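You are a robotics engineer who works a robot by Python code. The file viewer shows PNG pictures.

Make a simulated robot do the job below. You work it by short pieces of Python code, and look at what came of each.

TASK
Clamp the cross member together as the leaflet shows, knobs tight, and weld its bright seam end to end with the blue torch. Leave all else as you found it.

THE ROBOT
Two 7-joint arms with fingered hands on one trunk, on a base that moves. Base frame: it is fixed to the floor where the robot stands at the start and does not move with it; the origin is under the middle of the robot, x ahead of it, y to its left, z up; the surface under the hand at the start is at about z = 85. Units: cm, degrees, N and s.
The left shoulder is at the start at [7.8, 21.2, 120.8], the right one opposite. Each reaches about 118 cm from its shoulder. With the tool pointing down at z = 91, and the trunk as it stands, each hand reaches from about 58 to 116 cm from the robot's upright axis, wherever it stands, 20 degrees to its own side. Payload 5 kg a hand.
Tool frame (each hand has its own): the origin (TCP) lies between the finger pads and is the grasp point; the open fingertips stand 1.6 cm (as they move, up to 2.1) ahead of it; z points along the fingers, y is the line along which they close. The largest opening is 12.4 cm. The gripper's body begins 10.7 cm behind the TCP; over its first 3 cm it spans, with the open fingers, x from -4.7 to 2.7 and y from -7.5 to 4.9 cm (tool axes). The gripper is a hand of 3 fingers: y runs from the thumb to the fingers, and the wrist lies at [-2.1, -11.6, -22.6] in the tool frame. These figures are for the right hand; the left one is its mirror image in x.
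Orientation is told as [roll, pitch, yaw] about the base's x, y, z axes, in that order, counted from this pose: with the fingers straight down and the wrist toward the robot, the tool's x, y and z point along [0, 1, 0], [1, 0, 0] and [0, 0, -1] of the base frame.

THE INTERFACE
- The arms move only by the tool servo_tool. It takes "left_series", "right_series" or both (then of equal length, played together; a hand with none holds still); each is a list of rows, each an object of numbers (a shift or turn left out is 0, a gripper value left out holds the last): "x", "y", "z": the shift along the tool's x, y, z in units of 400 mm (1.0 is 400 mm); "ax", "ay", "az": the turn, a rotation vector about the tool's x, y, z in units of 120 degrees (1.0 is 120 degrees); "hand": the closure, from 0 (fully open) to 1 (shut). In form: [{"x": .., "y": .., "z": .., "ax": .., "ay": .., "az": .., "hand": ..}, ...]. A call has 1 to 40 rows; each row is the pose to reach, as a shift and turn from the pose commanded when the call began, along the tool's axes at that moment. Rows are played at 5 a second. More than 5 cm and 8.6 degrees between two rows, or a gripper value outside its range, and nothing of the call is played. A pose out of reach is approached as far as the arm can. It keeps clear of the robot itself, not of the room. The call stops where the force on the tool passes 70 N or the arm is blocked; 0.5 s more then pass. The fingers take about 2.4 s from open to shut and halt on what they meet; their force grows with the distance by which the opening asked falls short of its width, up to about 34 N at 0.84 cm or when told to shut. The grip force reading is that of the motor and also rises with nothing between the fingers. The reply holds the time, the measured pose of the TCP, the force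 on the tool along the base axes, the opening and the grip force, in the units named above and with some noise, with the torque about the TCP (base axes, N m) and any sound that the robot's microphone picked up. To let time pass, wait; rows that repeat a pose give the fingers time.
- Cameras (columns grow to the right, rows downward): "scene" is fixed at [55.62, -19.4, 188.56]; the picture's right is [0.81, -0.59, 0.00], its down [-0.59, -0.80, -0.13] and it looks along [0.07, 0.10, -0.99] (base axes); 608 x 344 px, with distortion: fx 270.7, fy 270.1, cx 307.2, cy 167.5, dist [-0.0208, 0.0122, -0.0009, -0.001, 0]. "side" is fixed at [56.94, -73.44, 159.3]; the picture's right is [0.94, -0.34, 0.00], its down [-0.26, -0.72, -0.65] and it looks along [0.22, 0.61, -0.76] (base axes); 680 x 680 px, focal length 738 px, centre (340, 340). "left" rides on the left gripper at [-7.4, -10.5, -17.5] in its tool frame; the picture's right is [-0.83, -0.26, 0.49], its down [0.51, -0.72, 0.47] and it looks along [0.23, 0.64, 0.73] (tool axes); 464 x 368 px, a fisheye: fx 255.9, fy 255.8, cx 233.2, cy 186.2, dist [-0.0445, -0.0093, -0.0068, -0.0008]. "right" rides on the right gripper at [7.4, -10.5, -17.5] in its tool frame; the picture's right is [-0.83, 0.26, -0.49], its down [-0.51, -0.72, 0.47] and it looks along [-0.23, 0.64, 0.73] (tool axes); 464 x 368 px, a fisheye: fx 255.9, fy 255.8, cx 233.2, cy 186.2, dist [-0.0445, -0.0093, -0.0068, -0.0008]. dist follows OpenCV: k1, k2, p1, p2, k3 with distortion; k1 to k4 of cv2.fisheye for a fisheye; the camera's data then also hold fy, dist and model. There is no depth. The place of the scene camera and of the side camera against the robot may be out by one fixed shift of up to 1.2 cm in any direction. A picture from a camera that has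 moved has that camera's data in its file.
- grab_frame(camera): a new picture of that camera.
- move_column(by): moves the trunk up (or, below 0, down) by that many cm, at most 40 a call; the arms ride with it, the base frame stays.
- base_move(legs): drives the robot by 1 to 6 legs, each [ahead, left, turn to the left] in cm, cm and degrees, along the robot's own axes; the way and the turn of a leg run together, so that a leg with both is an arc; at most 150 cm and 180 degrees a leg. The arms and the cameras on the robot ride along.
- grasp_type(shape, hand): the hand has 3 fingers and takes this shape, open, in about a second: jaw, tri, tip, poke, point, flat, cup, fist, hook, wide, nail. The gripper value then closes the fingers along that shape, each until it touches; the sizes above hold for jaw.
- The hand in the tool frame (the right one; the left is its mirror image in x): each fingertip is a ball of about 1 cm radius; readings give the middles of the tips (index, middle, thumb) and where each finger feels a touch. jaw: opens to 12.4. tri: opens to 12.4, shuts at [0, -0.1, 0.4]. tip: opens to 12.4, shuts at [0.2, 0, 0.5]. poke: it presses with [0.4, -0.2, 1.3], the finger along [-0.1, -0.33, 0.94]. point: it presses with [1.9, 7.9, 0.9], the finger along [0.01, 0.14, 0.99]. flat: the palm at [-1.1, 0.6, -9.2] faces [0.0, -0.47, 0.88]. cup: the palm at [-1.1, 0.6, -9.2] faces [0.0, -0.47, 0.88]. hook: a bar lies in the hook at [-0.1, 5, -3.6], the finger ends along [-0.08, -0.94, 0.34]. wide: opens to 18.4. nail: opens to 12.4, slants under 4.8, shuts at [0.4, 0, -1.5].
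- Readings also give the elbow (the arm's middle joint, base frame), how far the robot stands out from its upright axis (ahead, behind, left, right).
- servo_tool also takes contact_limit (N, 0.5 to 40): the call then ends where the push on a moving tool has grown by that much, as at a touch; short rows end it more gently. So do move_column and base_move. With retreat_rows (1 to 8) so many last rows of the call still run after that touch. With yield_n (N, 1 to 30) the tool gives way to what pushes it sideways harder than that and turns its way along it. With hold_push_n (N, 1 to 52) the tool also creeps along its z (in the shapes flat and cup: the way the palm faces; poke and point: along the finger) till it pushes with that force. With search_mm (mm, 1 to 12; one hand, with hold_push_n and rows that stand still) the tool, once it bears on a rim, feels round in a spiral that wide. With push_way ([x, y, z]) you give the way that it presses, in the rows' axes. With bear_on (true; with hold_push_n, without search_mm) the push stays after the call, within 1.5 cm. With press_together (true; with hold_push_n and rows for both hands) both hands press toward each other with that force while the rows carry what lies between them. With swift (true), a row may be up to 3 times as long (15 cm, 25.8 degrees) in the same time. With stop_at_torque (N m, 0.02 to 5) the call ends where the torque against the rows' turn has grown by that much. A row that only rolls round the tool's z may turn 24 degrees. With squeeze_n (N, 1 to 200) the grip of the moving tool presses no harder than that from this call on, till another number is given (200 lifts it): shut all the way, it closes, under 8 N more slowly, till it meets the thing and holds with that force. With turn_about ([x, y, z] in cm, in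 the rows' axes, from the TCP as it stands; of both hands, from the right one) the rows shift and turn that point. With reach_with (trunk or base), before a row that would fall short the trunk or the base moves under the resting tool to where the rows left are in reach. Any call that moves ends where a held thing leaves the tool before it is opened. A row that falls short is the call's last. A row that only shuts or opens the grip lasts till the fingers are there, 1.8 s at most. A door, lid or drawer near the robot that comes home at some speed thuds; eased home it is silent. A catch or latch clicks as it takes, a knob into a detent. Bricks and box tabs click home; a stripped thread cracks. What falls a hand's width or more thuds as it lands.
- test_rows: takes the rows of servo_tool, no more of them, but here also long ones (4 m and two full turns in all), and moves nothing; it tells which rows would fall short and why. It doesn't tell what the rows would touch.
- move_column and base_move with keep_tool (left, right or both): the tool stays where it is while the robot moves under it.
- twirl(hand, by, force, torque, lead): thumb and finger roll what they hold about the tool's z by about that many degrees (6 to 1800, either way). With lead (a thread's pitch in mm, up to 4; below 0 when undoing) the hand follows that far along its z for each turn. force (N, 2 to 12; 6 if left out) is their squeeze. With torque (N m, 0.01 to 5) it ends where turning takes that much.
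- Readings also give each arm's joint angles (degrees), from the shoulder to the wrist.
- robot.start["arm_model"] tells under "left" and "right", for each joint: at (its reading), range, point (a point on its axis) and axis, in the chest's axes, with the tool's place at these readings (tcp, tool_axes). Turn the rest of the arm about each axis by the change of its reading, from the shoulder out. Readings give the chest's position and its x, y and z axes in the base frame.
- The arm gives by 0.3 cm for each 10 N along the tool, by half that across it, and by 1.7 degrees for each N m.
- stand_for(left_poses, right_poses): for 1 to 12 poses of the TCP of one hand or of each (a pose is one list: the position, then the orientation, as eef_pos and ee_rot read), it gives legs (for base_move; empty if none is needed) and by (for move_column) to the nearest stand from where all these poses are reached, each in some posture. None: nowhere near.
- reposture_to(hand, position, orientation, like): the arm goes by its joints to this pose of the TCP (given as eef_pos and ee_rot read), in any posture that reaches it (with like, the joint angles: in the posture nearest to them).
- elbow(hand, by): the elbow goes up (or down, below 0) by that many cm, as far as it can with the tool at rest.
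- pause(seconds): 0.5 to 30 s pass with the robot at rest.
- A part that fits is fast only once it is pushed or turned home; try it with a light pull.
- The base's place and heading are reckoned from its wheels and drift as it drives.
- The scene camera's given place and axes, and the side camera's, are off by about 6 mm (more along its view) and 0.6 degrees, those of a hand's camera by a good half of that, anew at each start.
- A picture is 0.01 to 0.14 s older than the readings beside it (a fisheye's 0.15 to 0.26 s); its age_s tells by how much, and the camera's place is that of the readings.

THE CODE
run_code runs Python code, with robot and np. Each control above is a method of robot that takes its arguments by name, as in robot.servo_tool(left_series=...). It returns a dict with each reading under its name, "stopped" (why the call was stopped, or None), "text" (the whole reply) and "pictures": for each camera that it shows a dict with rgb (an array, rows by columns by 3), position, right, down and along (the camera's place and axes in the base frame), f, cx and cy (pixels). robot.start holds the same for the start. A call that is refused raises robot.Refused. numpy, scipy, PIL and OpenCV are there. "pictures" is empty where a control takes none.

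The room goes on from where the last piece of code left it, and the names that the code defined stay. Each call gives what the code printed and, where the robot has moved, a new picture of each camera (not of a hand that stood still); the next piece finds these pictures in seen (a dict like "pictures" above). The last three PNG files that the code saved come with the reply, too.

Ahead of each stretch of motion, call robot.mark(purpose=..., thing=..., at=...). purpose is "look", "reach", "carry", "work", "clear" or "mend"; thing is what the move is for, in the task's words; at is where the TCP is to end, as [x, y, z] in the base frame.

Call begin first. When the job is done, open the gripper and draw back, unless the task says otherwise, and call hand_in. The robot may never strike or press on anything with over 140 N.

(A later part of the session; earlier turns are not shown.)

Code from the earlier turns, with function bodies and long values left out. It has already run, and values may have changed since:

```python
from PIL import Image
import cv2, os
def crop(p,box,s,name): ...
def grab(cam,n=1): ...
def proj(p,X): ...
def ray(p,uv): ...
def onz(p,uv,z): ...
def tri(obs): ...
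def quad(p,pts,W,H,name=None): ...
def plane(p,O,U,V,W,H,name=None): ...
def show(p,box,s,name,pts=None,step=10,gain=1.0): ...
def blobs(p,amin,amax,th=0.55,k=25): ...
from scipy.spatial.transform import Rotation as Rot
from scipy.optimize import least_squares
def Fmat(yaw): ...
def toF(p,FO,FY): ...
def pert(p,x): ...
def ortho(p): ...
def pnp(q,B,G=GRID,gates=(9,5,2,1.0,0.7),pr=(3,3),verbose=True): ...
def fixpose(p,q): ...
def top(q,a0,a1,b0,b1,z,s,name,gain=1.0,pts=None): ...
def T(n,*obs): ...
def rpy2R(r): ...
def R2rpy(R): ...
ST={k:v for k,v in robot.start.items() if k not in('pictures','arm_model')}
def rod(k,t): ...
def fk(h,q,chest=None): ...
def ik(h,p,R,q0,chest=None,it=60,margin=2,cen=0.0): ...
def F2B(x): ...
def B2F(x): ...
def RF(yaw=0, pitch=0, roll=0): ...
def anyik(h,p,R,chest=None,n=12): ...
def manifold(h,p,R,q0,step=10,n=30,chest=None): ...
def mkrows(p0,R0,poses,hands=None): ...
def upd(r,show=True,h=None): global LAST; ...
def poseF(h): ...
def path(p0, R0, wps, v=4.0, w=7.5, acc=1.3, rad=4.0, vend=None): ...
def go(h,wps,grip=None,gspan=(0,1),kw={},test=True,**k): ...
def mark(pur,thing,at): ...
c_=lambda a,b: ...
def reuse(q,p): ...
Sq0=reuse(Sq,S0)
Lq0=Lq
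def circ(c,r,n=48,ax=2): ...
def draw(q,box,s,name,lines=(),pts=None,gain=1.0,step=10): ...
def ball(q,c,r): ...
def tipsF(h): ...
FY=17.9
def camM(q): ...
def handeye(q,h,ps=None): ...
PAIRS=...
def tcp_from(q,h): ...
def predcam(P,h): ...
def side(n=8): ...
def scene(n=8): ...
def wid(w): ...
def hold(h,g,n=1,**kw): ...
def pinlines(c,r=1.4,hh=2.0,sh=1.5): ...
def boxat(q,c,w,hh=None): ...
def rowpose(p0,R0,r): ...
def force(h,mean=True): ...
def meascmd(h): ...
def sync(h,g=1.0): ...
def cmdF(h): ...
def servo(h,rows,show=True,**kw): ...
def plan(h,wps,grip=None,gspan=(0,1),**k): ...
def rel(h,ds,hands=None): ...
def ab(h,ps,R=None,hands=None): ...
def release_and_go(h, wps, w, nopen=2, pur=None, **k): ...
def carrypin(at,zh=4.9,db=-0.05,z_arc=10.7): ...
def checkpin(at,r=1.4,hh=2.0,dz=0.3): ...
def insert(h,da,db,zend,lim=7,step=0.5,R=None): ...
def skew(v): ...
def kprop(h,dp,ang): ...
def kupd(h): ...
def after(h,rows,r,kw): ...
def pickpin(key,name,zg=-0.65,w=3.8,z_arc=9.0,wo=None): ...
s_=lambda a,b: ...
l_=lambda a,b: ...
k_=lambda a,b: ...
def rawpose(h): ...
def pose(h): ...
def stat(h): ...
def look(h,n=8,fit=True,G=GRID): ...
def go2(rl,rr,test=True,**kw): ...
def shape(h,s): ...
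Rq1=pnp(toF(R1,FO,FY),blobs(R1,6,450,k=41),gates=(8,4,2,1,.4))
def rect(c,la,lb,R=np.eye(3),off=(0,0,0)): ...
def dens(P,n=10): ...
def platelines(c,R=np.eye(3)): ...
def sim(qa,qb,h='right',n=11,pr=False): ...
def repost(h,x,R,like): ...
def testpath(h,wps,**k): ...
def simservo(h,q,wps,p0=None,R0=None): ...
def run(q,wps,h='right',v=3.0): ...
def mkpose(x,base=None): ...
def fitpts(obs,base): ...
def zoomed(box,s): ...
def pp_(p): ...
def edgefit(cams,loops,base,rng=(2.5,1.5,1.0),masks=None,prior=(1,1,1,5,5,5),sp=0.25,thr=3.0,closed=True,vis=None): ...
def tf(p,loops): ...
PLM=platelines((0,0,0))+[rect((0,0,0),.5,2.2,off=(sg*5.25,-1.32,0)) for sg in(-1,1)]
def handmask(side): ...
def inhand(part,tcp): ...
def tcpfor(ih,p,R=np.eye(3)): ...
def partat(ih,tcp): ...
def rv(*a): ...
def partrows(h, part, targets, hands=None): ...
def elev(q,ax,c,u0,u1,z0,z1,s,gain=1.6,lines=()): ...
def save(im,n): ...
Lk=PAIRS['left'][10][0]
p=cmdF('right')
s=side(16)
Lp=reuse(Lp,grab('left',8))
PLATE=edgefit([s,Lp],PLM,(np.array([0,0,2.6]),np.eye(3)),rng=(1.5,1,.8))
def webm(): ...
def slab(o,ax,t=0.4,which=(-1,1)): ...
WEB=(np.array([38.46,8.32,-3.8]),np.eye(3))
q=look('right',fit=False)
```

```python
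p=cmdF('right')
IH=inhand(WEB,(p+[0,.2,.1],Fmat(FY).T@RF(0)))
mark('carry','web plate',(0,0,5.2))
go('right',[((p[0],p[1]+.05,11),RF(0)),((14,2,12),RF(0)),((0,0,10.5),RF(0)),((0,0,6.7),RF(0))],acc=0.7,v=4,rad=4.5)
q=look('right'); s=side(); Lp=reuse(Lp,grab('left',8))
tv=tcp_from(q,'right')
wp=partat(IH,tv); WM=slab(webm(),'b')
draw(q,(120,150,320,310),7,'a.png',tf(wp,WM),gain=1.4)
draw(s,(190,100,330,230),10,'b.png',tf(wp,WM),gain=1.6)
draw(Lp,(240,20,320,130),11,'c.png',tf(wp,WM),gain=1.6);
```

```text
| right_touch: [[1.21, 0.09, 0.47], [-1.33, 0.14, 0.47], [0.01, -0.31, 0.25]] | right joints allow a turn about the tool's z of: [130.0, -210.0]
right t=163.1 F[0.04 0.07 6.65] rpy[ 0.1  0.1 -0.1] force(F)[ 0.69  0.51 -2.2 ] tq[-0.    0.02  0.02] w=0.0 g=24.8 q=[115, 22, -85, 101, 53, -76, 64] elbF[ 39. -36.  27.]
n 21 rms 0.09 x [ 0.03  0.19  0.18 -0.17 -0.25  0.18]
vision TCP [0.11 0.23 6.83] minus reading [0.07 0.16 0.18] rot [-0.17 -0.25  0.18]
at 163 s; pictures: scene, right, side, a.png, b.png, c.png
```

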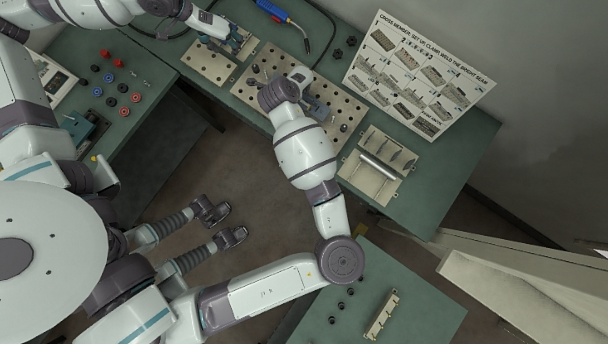

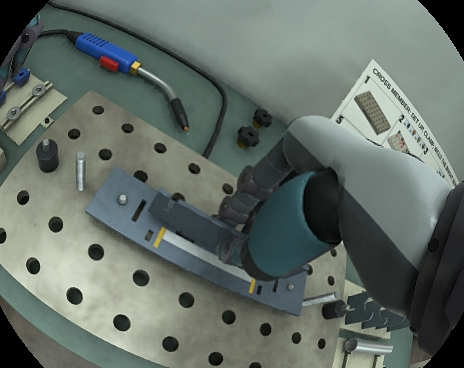

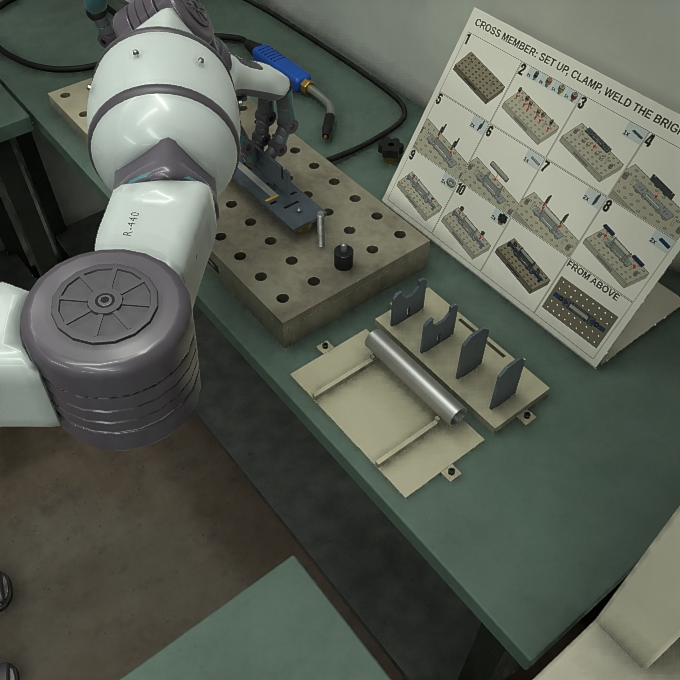

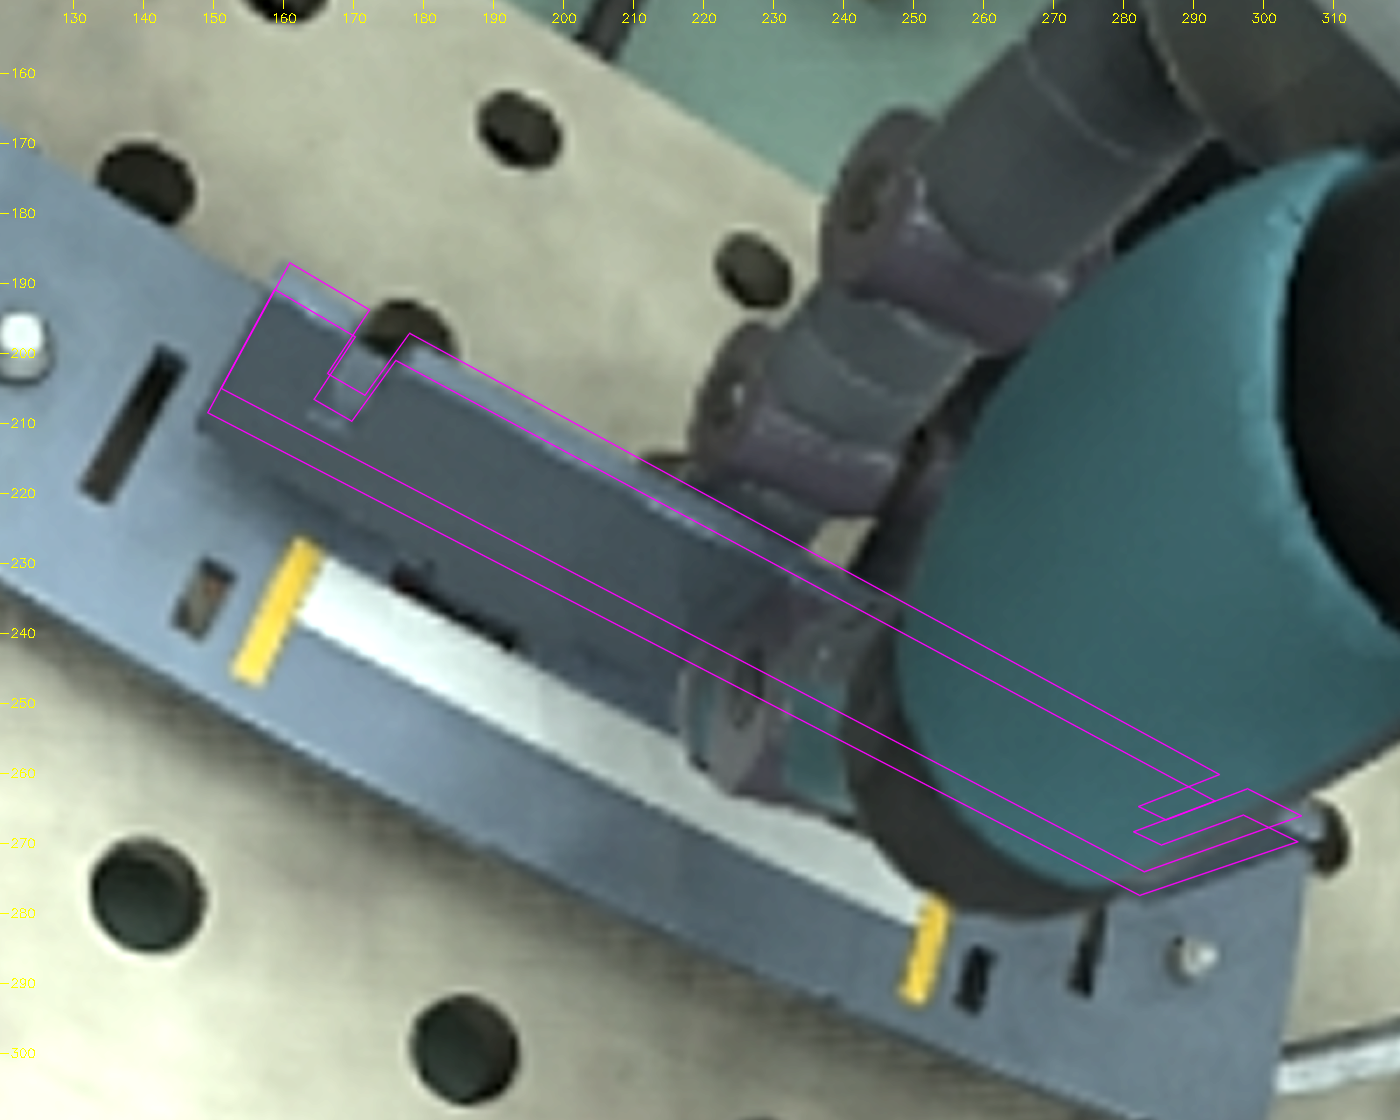

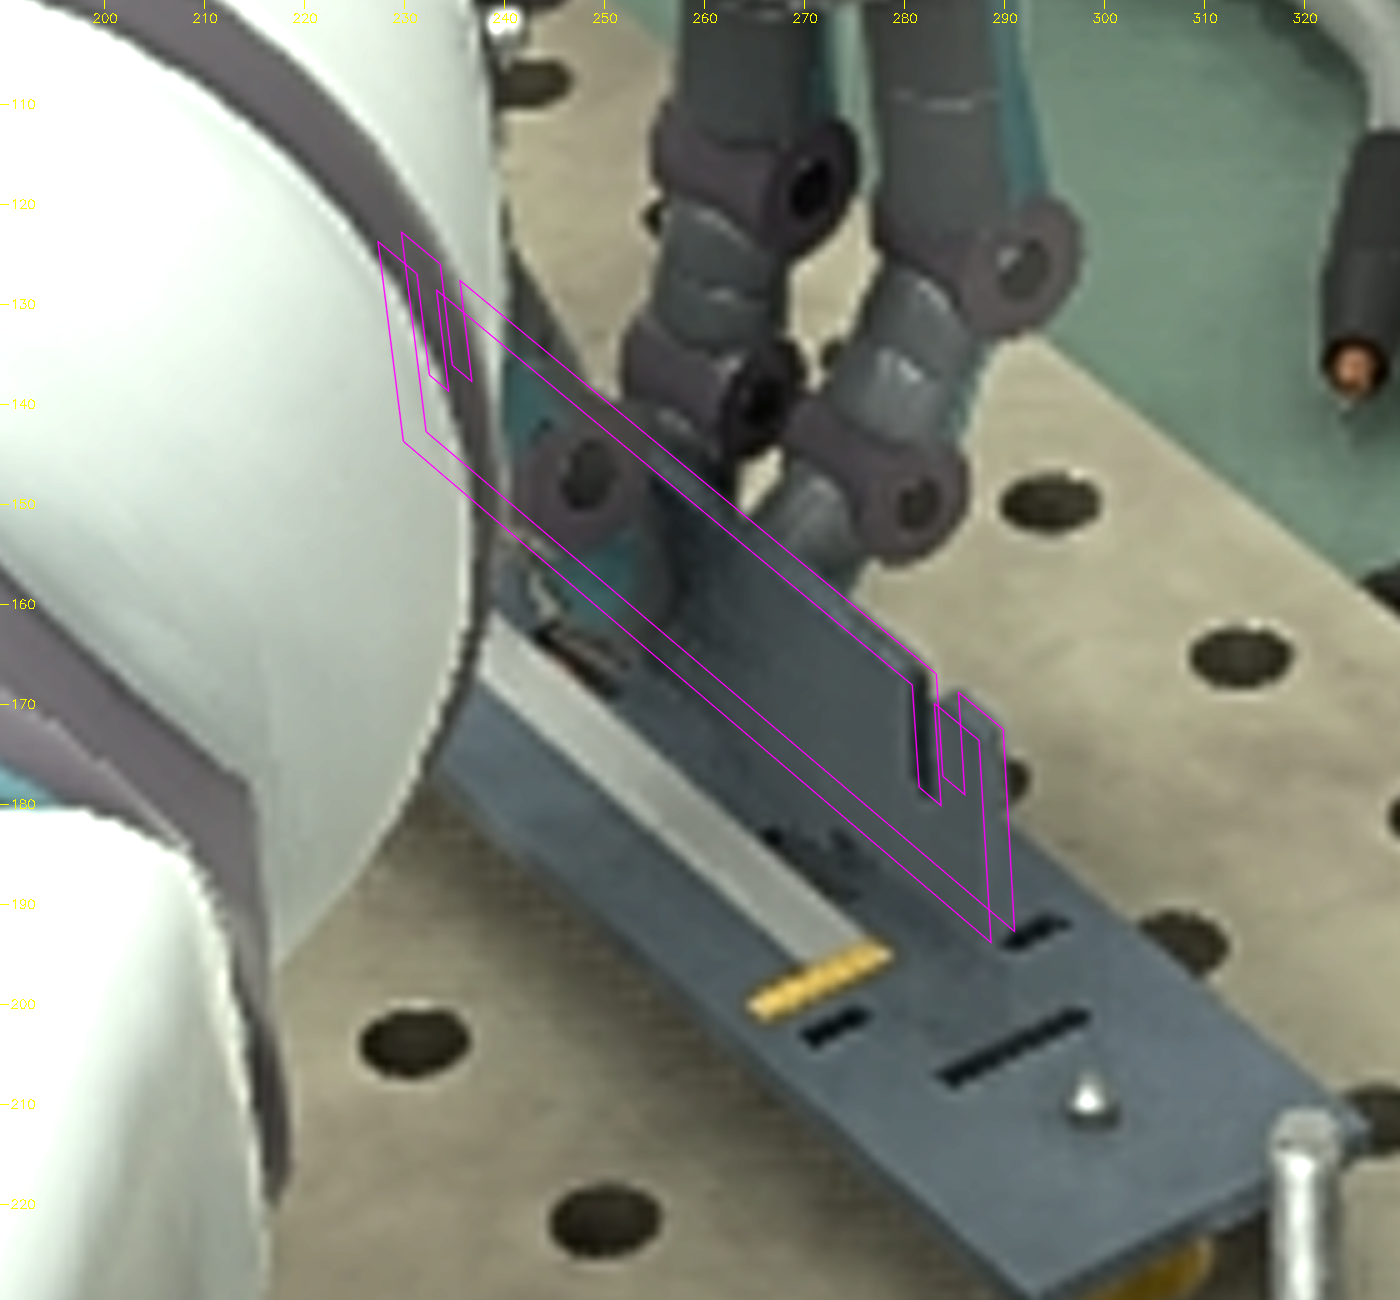

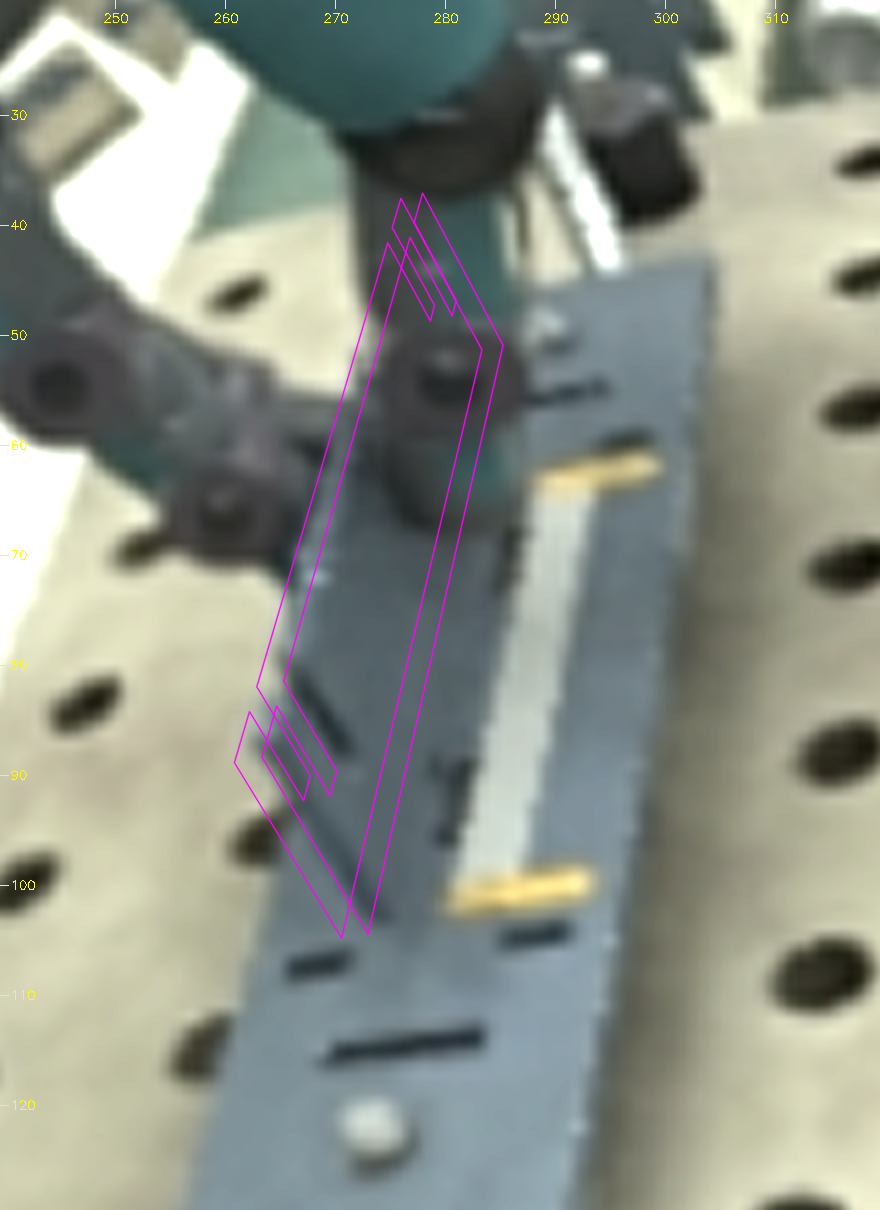

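```python
Lp=look('left',n=16); q=look('right',n=16); s=side(24)
def stretch(q,lo=30,hi=130):
    o=dict(q); o['rgb']=np.clip((q['rgb'].astype(float)-lo)/(hi-lo)*255,0,255).astype(np.uint8); return o
draw(stretch(q),(135,175,225,250),14,'a.png',[],step=5)
draw(stretch(s,30,110),(240,145,310,210),16,'b.png',[],step=5)
draw(stretch(Lp),(255,60,300,115),18,'c.png',tf(PLATE,PLM[1:]),step=5);
```

```text
n 23 rms 0.09 x [-0.12  0.03  0.13  0.08 -0.05 -0.21]
vision TCP [-29.06  -2.98  10.01] minus reading [-0.06  0.04  0.15] rot [ 0.08 -0.05 -0.21]
n 21 rms 0.09 x [ 0.03  0.19  0.18 -0.18 -0.25  0.18]
vision TCP [0.11 0.23 6.83] minus reading [0.07 0.16 0.18] rot [-0.18 -0.25  0.18]
at 163 s; pictures: a.png, b.png, c.png
```

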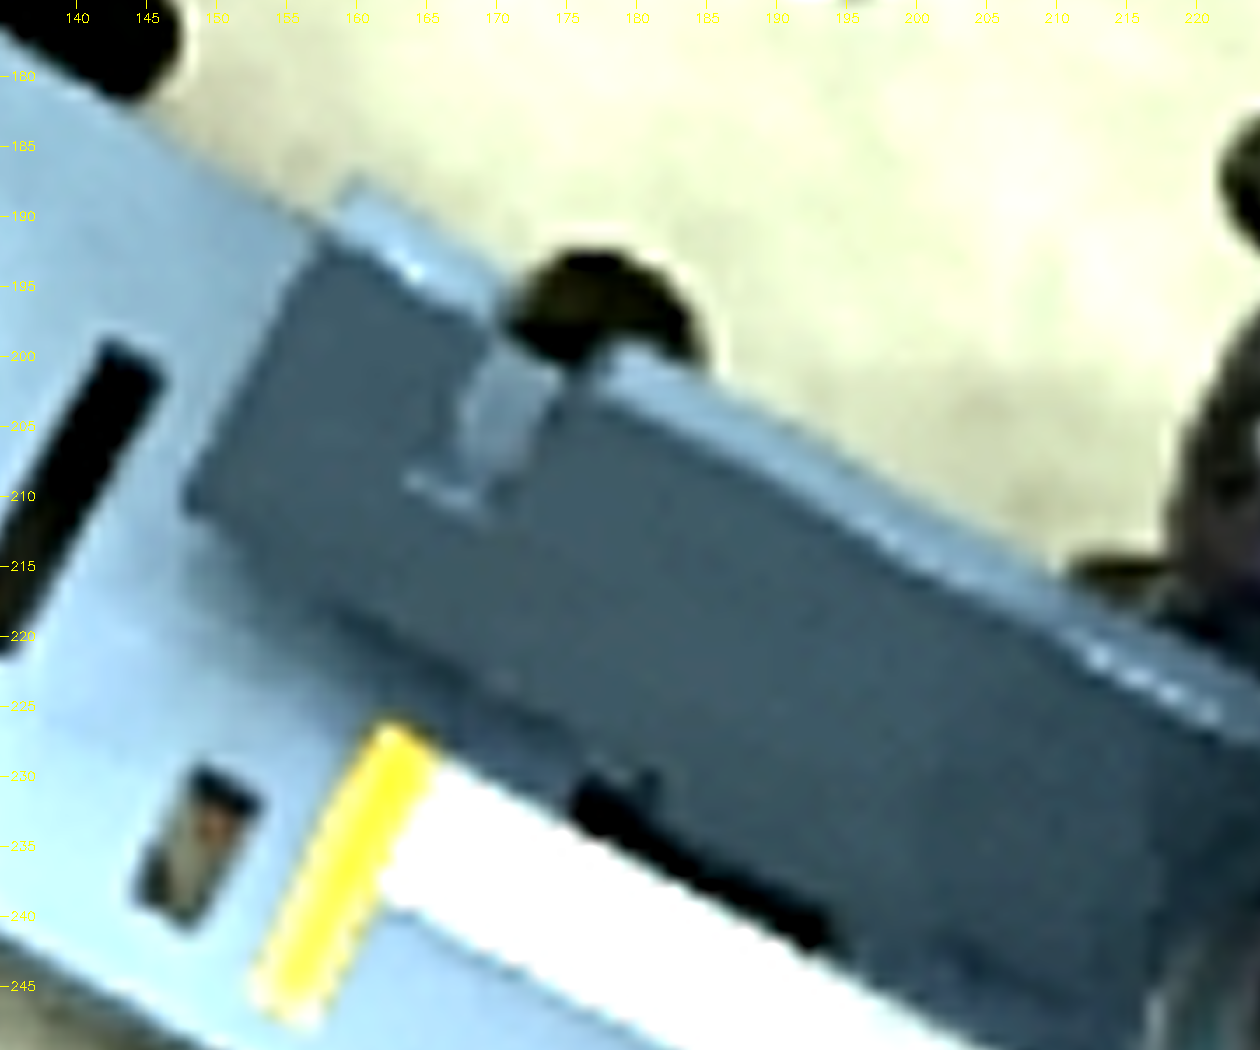

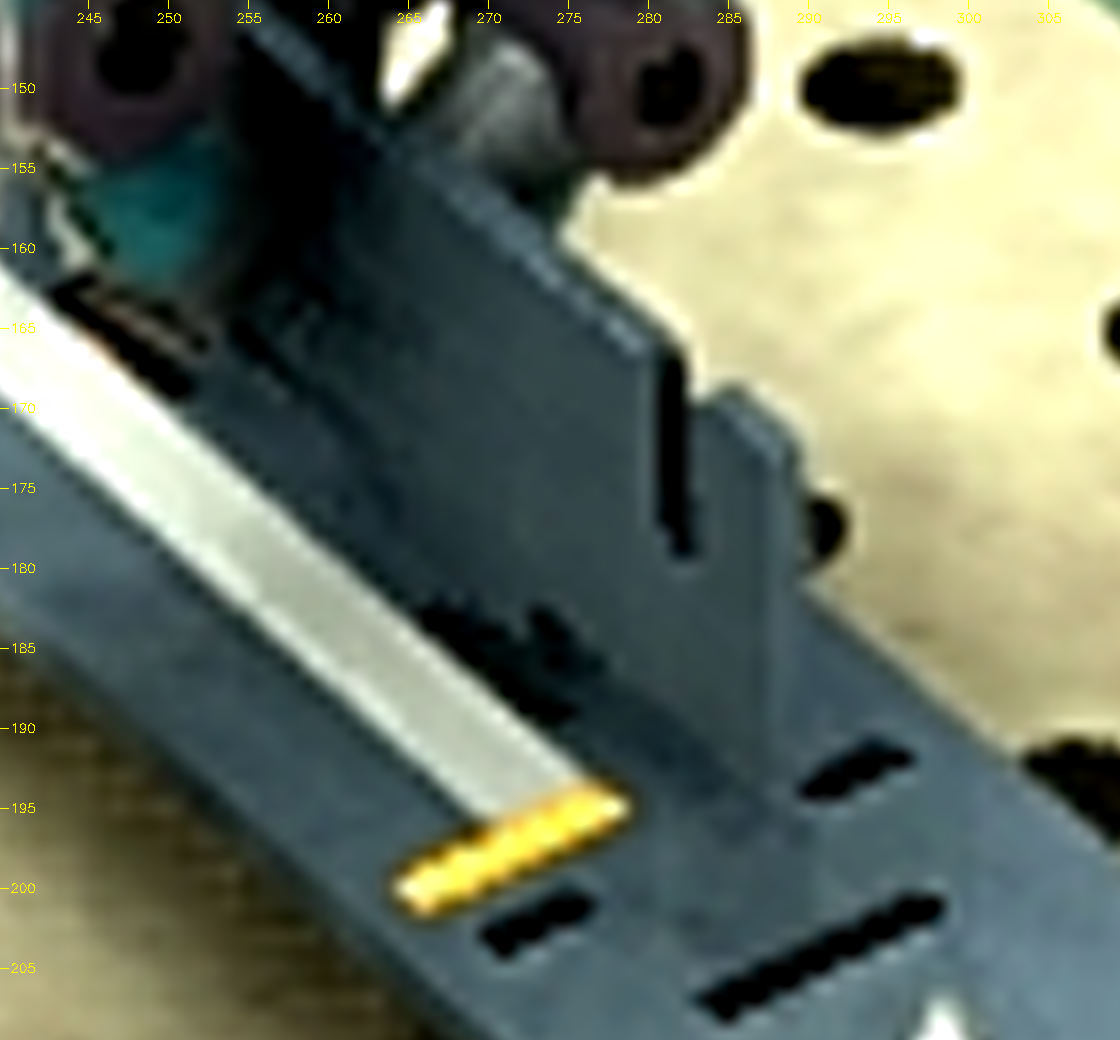

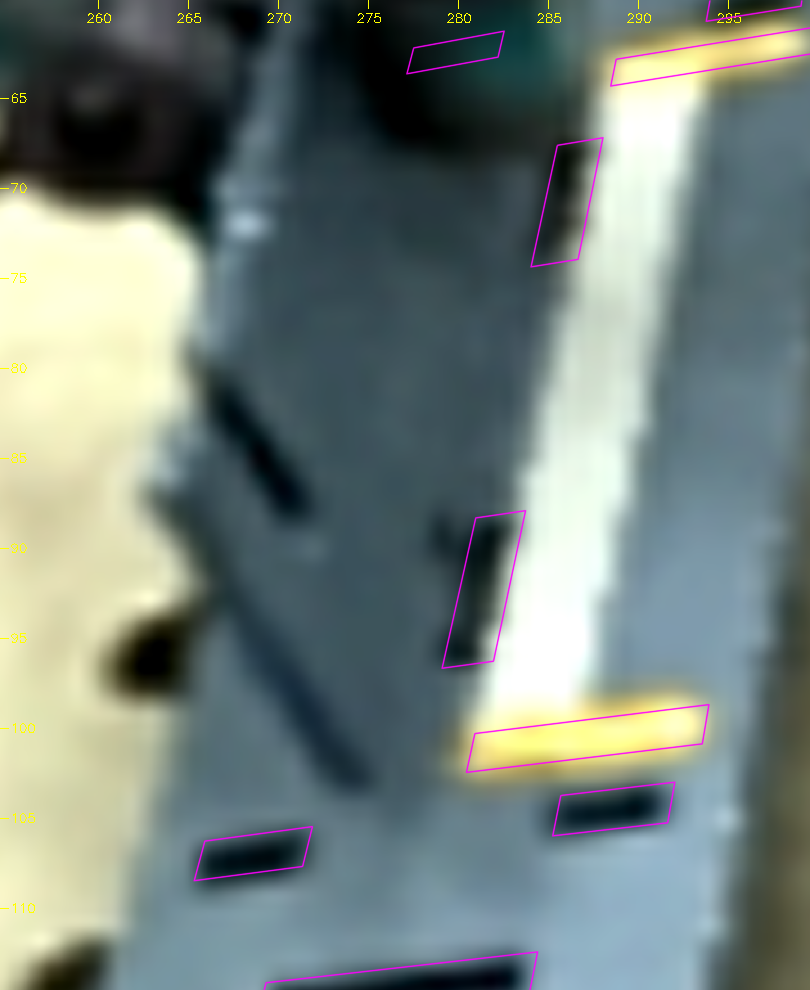

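```python
zq=zoomed((135,175),14); zs=zoomed((240,145),16); zl=zoomed((255,60),18); zq2=zoomed((120,150),7)
obs=[(q,[(-7.5,-.2,3.4),(-7.5,.2,3.4),(-7.5,-.2,0),(-5.94,-.2,3.4),(7.5,0,3.4)],[zq(322,236),zq(357,172),zq(180,513),zq(580,395),zq2(1315,828)]),
     (s,[(7.5,-.2,3.4),(7.5,.2,3.4),(5.94,-.2,3.4),(7.5,-.2,0)],[zs(765,462),zs(800,440),zs(653,365),zs(772,815)]),
     (Lp,[(-7.5,0,3.4),(-7.5,0,0),(-5.94,0,3.4),(-5.94,0,1.7)],[zl(158,497),zl(355,795),zl(205,365),zl(300,520)])]
wp=fitpts(obs,wp);print(pp_(wp))
WMT=slab([(-7.5,0),(-4,0),(-4,-.5),(-2,-.5),(-2,0),(2,0),(2,-.5),(4,-.5),(4,0)]+webm()[1:],'b')
print('tabs',tf(wp,[[(-3,0,-.5),(3,0,-.5)]]))
draw(stretch(q),(135,175,325,290),8,'a.png',tf(wp,WMT),step=5)
draw(stretch(s,30,110),(240,145,310,210),16,'b.png',tf(wp,WMT),step=5)
draw(stretch(Lp),(255,60,300,115),18,'c.png',tf(wp,WMT),step=5);
```

```text
rms 0.61
[ 0.18 -0.08  4.3 ] rot [-3.68  0.07  0.73]
tabs [array([[-2.82, -0.15,  3.81],
       [ 3.18, -0.07,  3.8 ]])]
at 163 s; pictures: a.png, b.png, c.png
```

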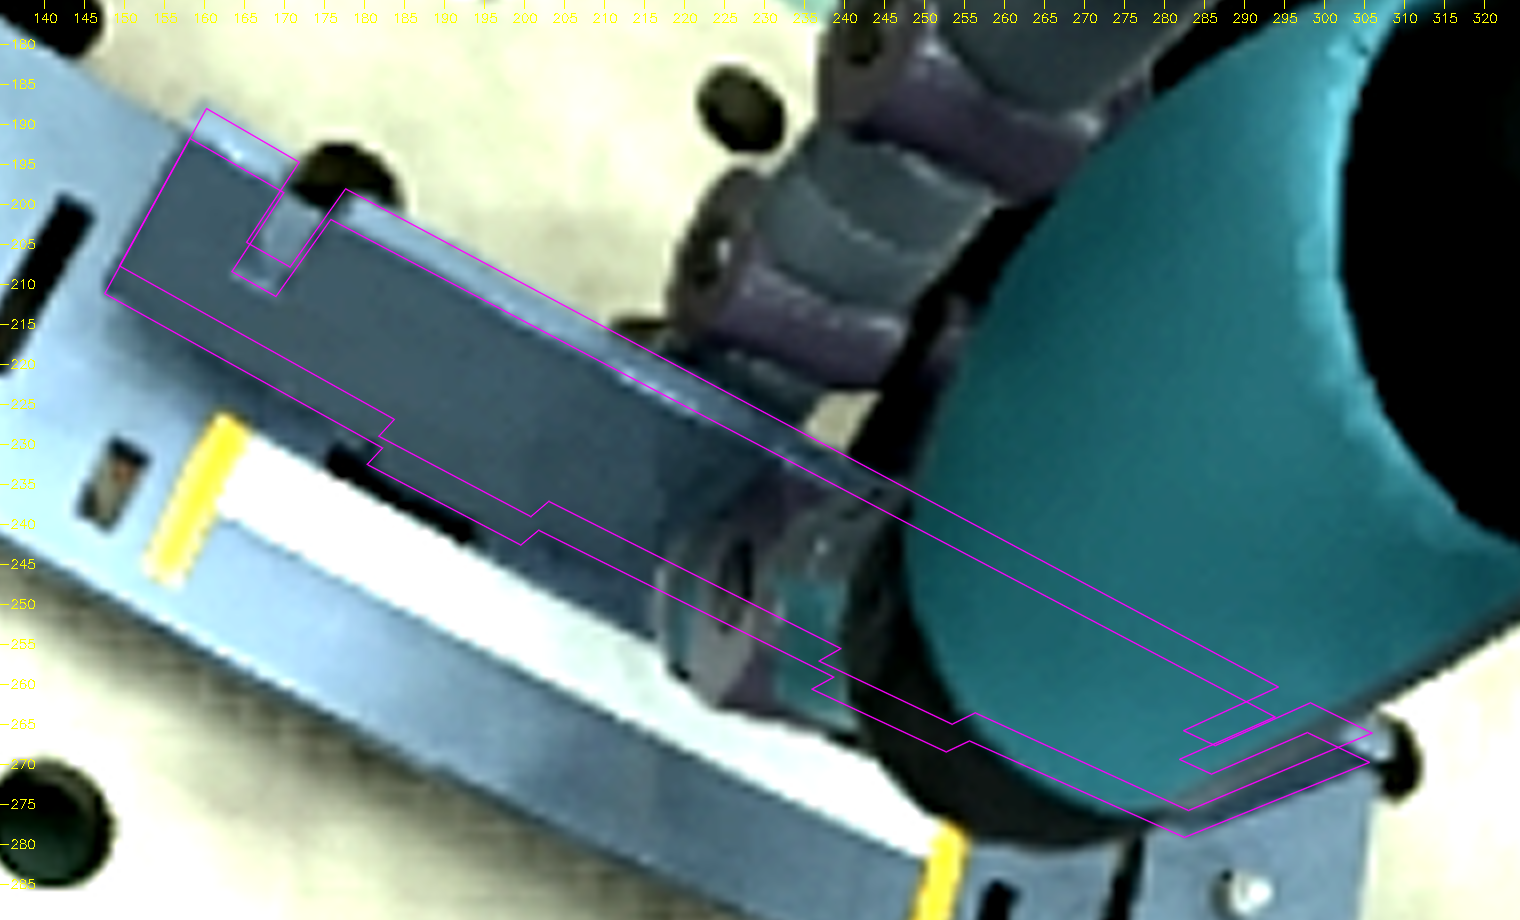

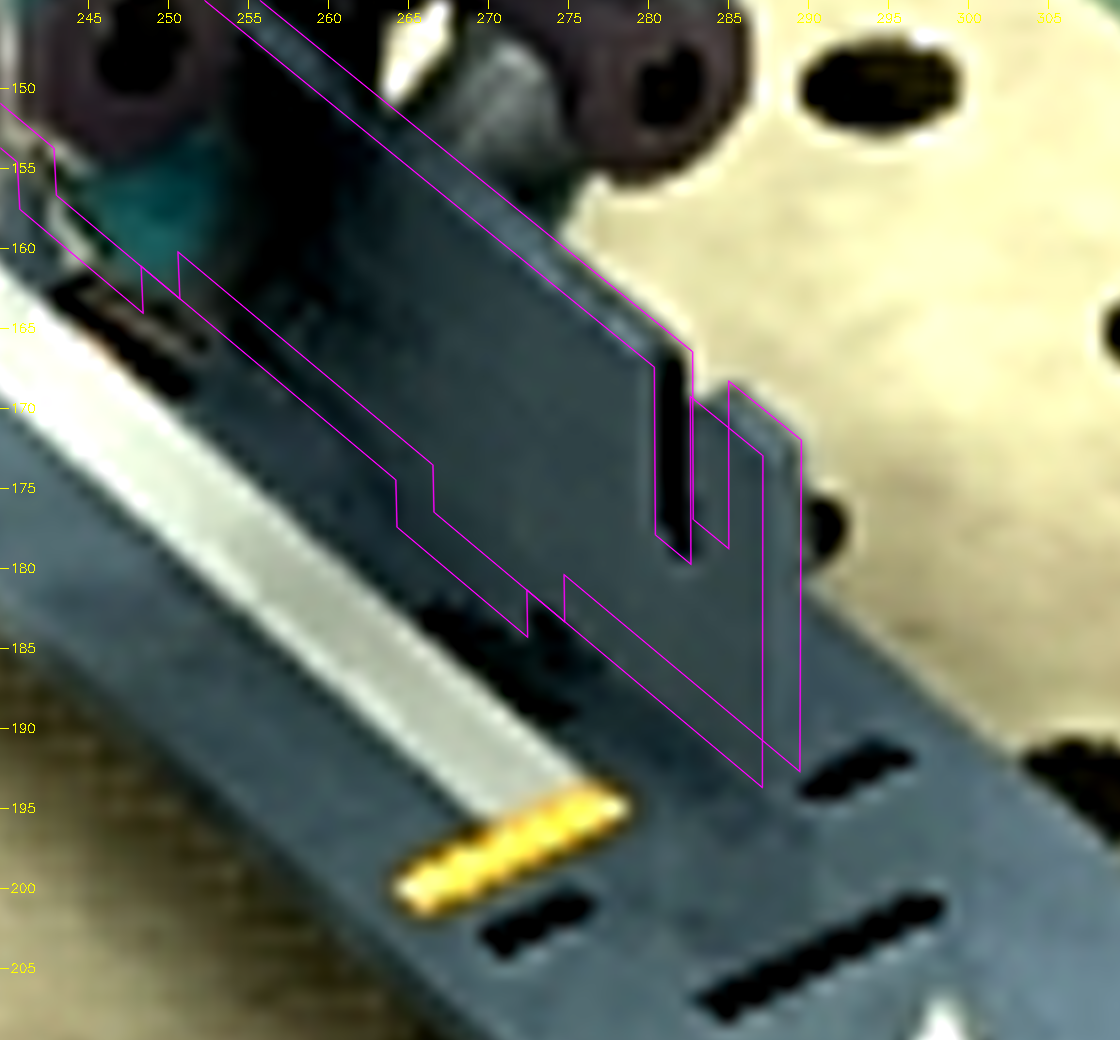

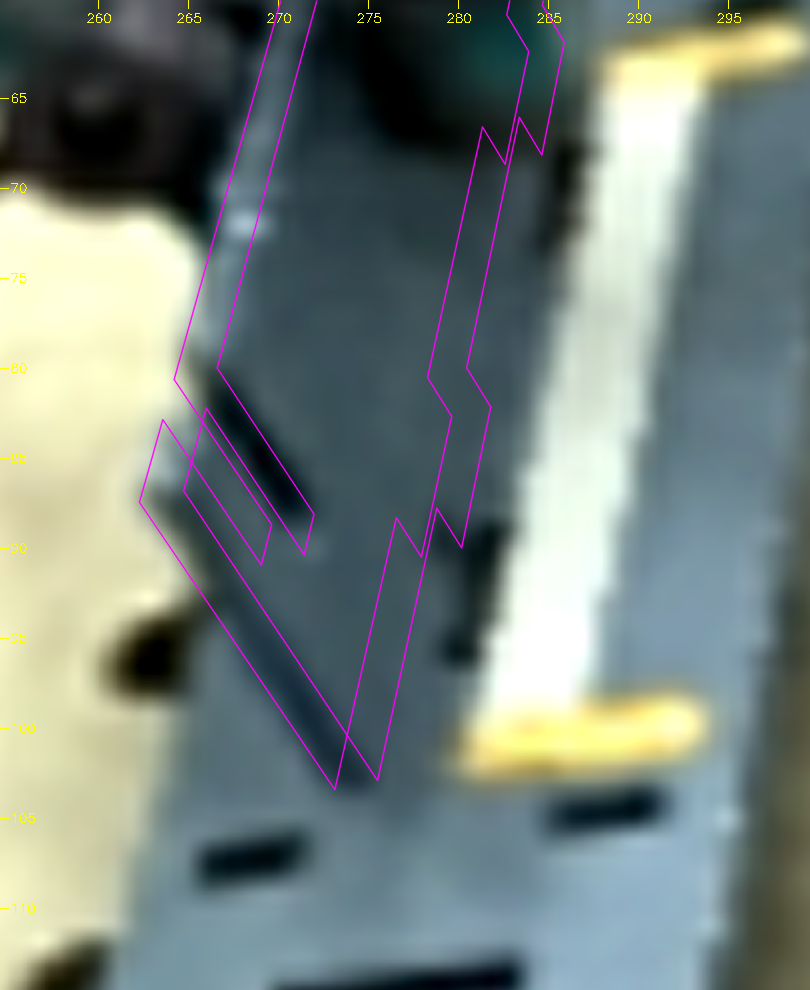

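```python
def fitH(obs,base,H0=3.4):
    def f(x):
        p,R=mkpose(x[:6],base); return np.concatenate([(proj(cam,p+(np.array(X)*[x[7],1,x[6]/H0])@R.T)-np.array(uv)).ravel() for cam,X,uv in obs])
    s=least_squares(f,np.r_[np.zeros(6),H0,1]); print('rms',s.fun.std().round(2),s.x[6:]); return mkpose(s.x[:6],base)
wp=fitH(obs,wp);print(pp_(wp))
mid=Rot.from_rotvec(Rot.from_matrix(wp[1]).as_rotvec()*.15).as_matrix()
servo('right',partrows('right',wp,[((0.0,0.02,z),mid) for z in (4.0,3.65,3.35,3.1,2.9,2.7,2.5,2.3,2.15)]),contact_limit=6)
IH=inhand(wp,tcp_from(q,'right'))
q=look('right'); print('web',pp_(partat(IH,tcp_from(q,'right'))))
```

```text
rms 0.38 [3.64 1.01]
[ 0.21 -0.03  4.15] rot [-1.98  0.17  0.76]
STOPPED: stopped in row 8 (right hand): the force on the tool changed by as much as was asked; the commanded pose now lies on the row's line, as far along as the tool got
  | right_touch: [[1.24, -0.02, 0.51], [-1.34, 0.12, 0.36], [-0.02, -0.36, 0.3]] | right joints allow a turn about the tool's z of: [120.0, -210.0] | stopped in row 8 (right hand): the force on the tool changed by as much as was asked; the commanded pose now lies on the row's line, as far along as the tool got
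right t=165.2 F[-0.28  0.06  5.67] rpy[-0.1 -1.7 -0.5] force(F)[-0.38  0.12  0.7 ] tq[ 0.03  0.05 -0.02] w=0.0 g=24.9 q=[114, 22, -86, 102, 50, -76, 66] elbF[ 39. -36.  26.]
n 19 rms 0.08 x [ 0.08  0.2  -0.   -0.1  -0.24  0.1 ]
vision TCP [-0.15  0.25  5.68] minus reading [0.13 0.19 0.01] rot [-0.1  -0.24  0.1 ]
web [-0.04  0.07  2.99] rot [-0.11 -0.04  0.28]
at 165 s; pictures: scene, right, side
```

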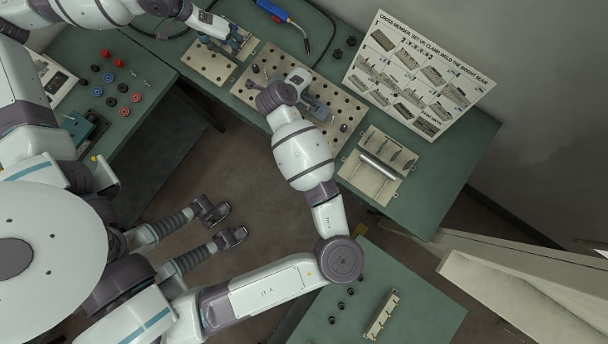

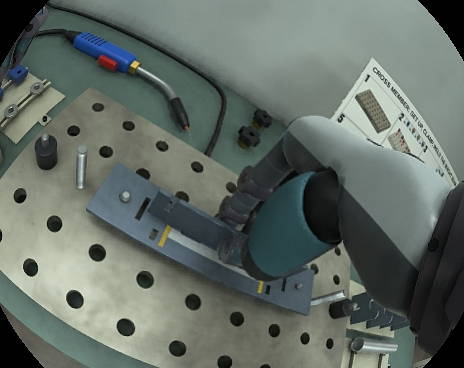

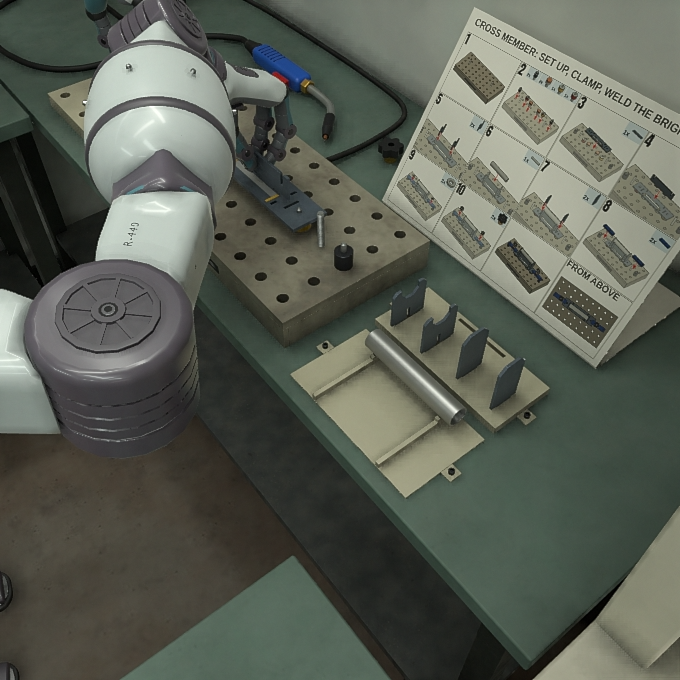

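```python
Lp=look('left',n=16); q=look('right',n=16); s=side(24)
HW=3.6
def webm(H=HW): return [(-7.55,0),(-4,0),(-4,-.45),(-2,-.45),(-2,0),(2,0),(2,-.45),(4,-.45),(4,0),(7.55,0),(7.55,H),(6.46,H),(6.46,H/2),(5.94,H/2),(5.94,H),(-5.94,H),(-5.94,H/2),(-6.46,H/2),(-6.46,H),(-7.55,H)]
WM=slab(webm(),'b')
ideal=(np.array([0,0.0,3.02]),np.eye(3))
draw(stretch(q),(135,175,225,255),14,'a.png',tf(ideal,WM),step=5)
draw(stretch(s,30,110),(240,150,310,215),16,'b.png',tf(ideal,WM),step=5)
draw(stretch(Lp),(255,60,300,120),18,'c.png',tf(ideal,WM),step=5);
```

```text
n 23 rms 0.06 x [-0.12  0.06  0.1   0.05 -0.03 -0.2 ]
vision TCP [-29.06  -2.99   9.99] minus reading [-0.07  0.06  0.11] rot [ 0.05 -0.03 -0.2 ]
n 19 rms 0.08 x [ 0.08  0.2  -0.   -0.1  -0.24  0.1 ]
vision TCP [-0.15  0.25  5.68] minus reading [0.13 0.19 0.01] rot [-0.1  -0.24  0.1 ]
at 165 s; pictures: a.png, b.png, c.png
```

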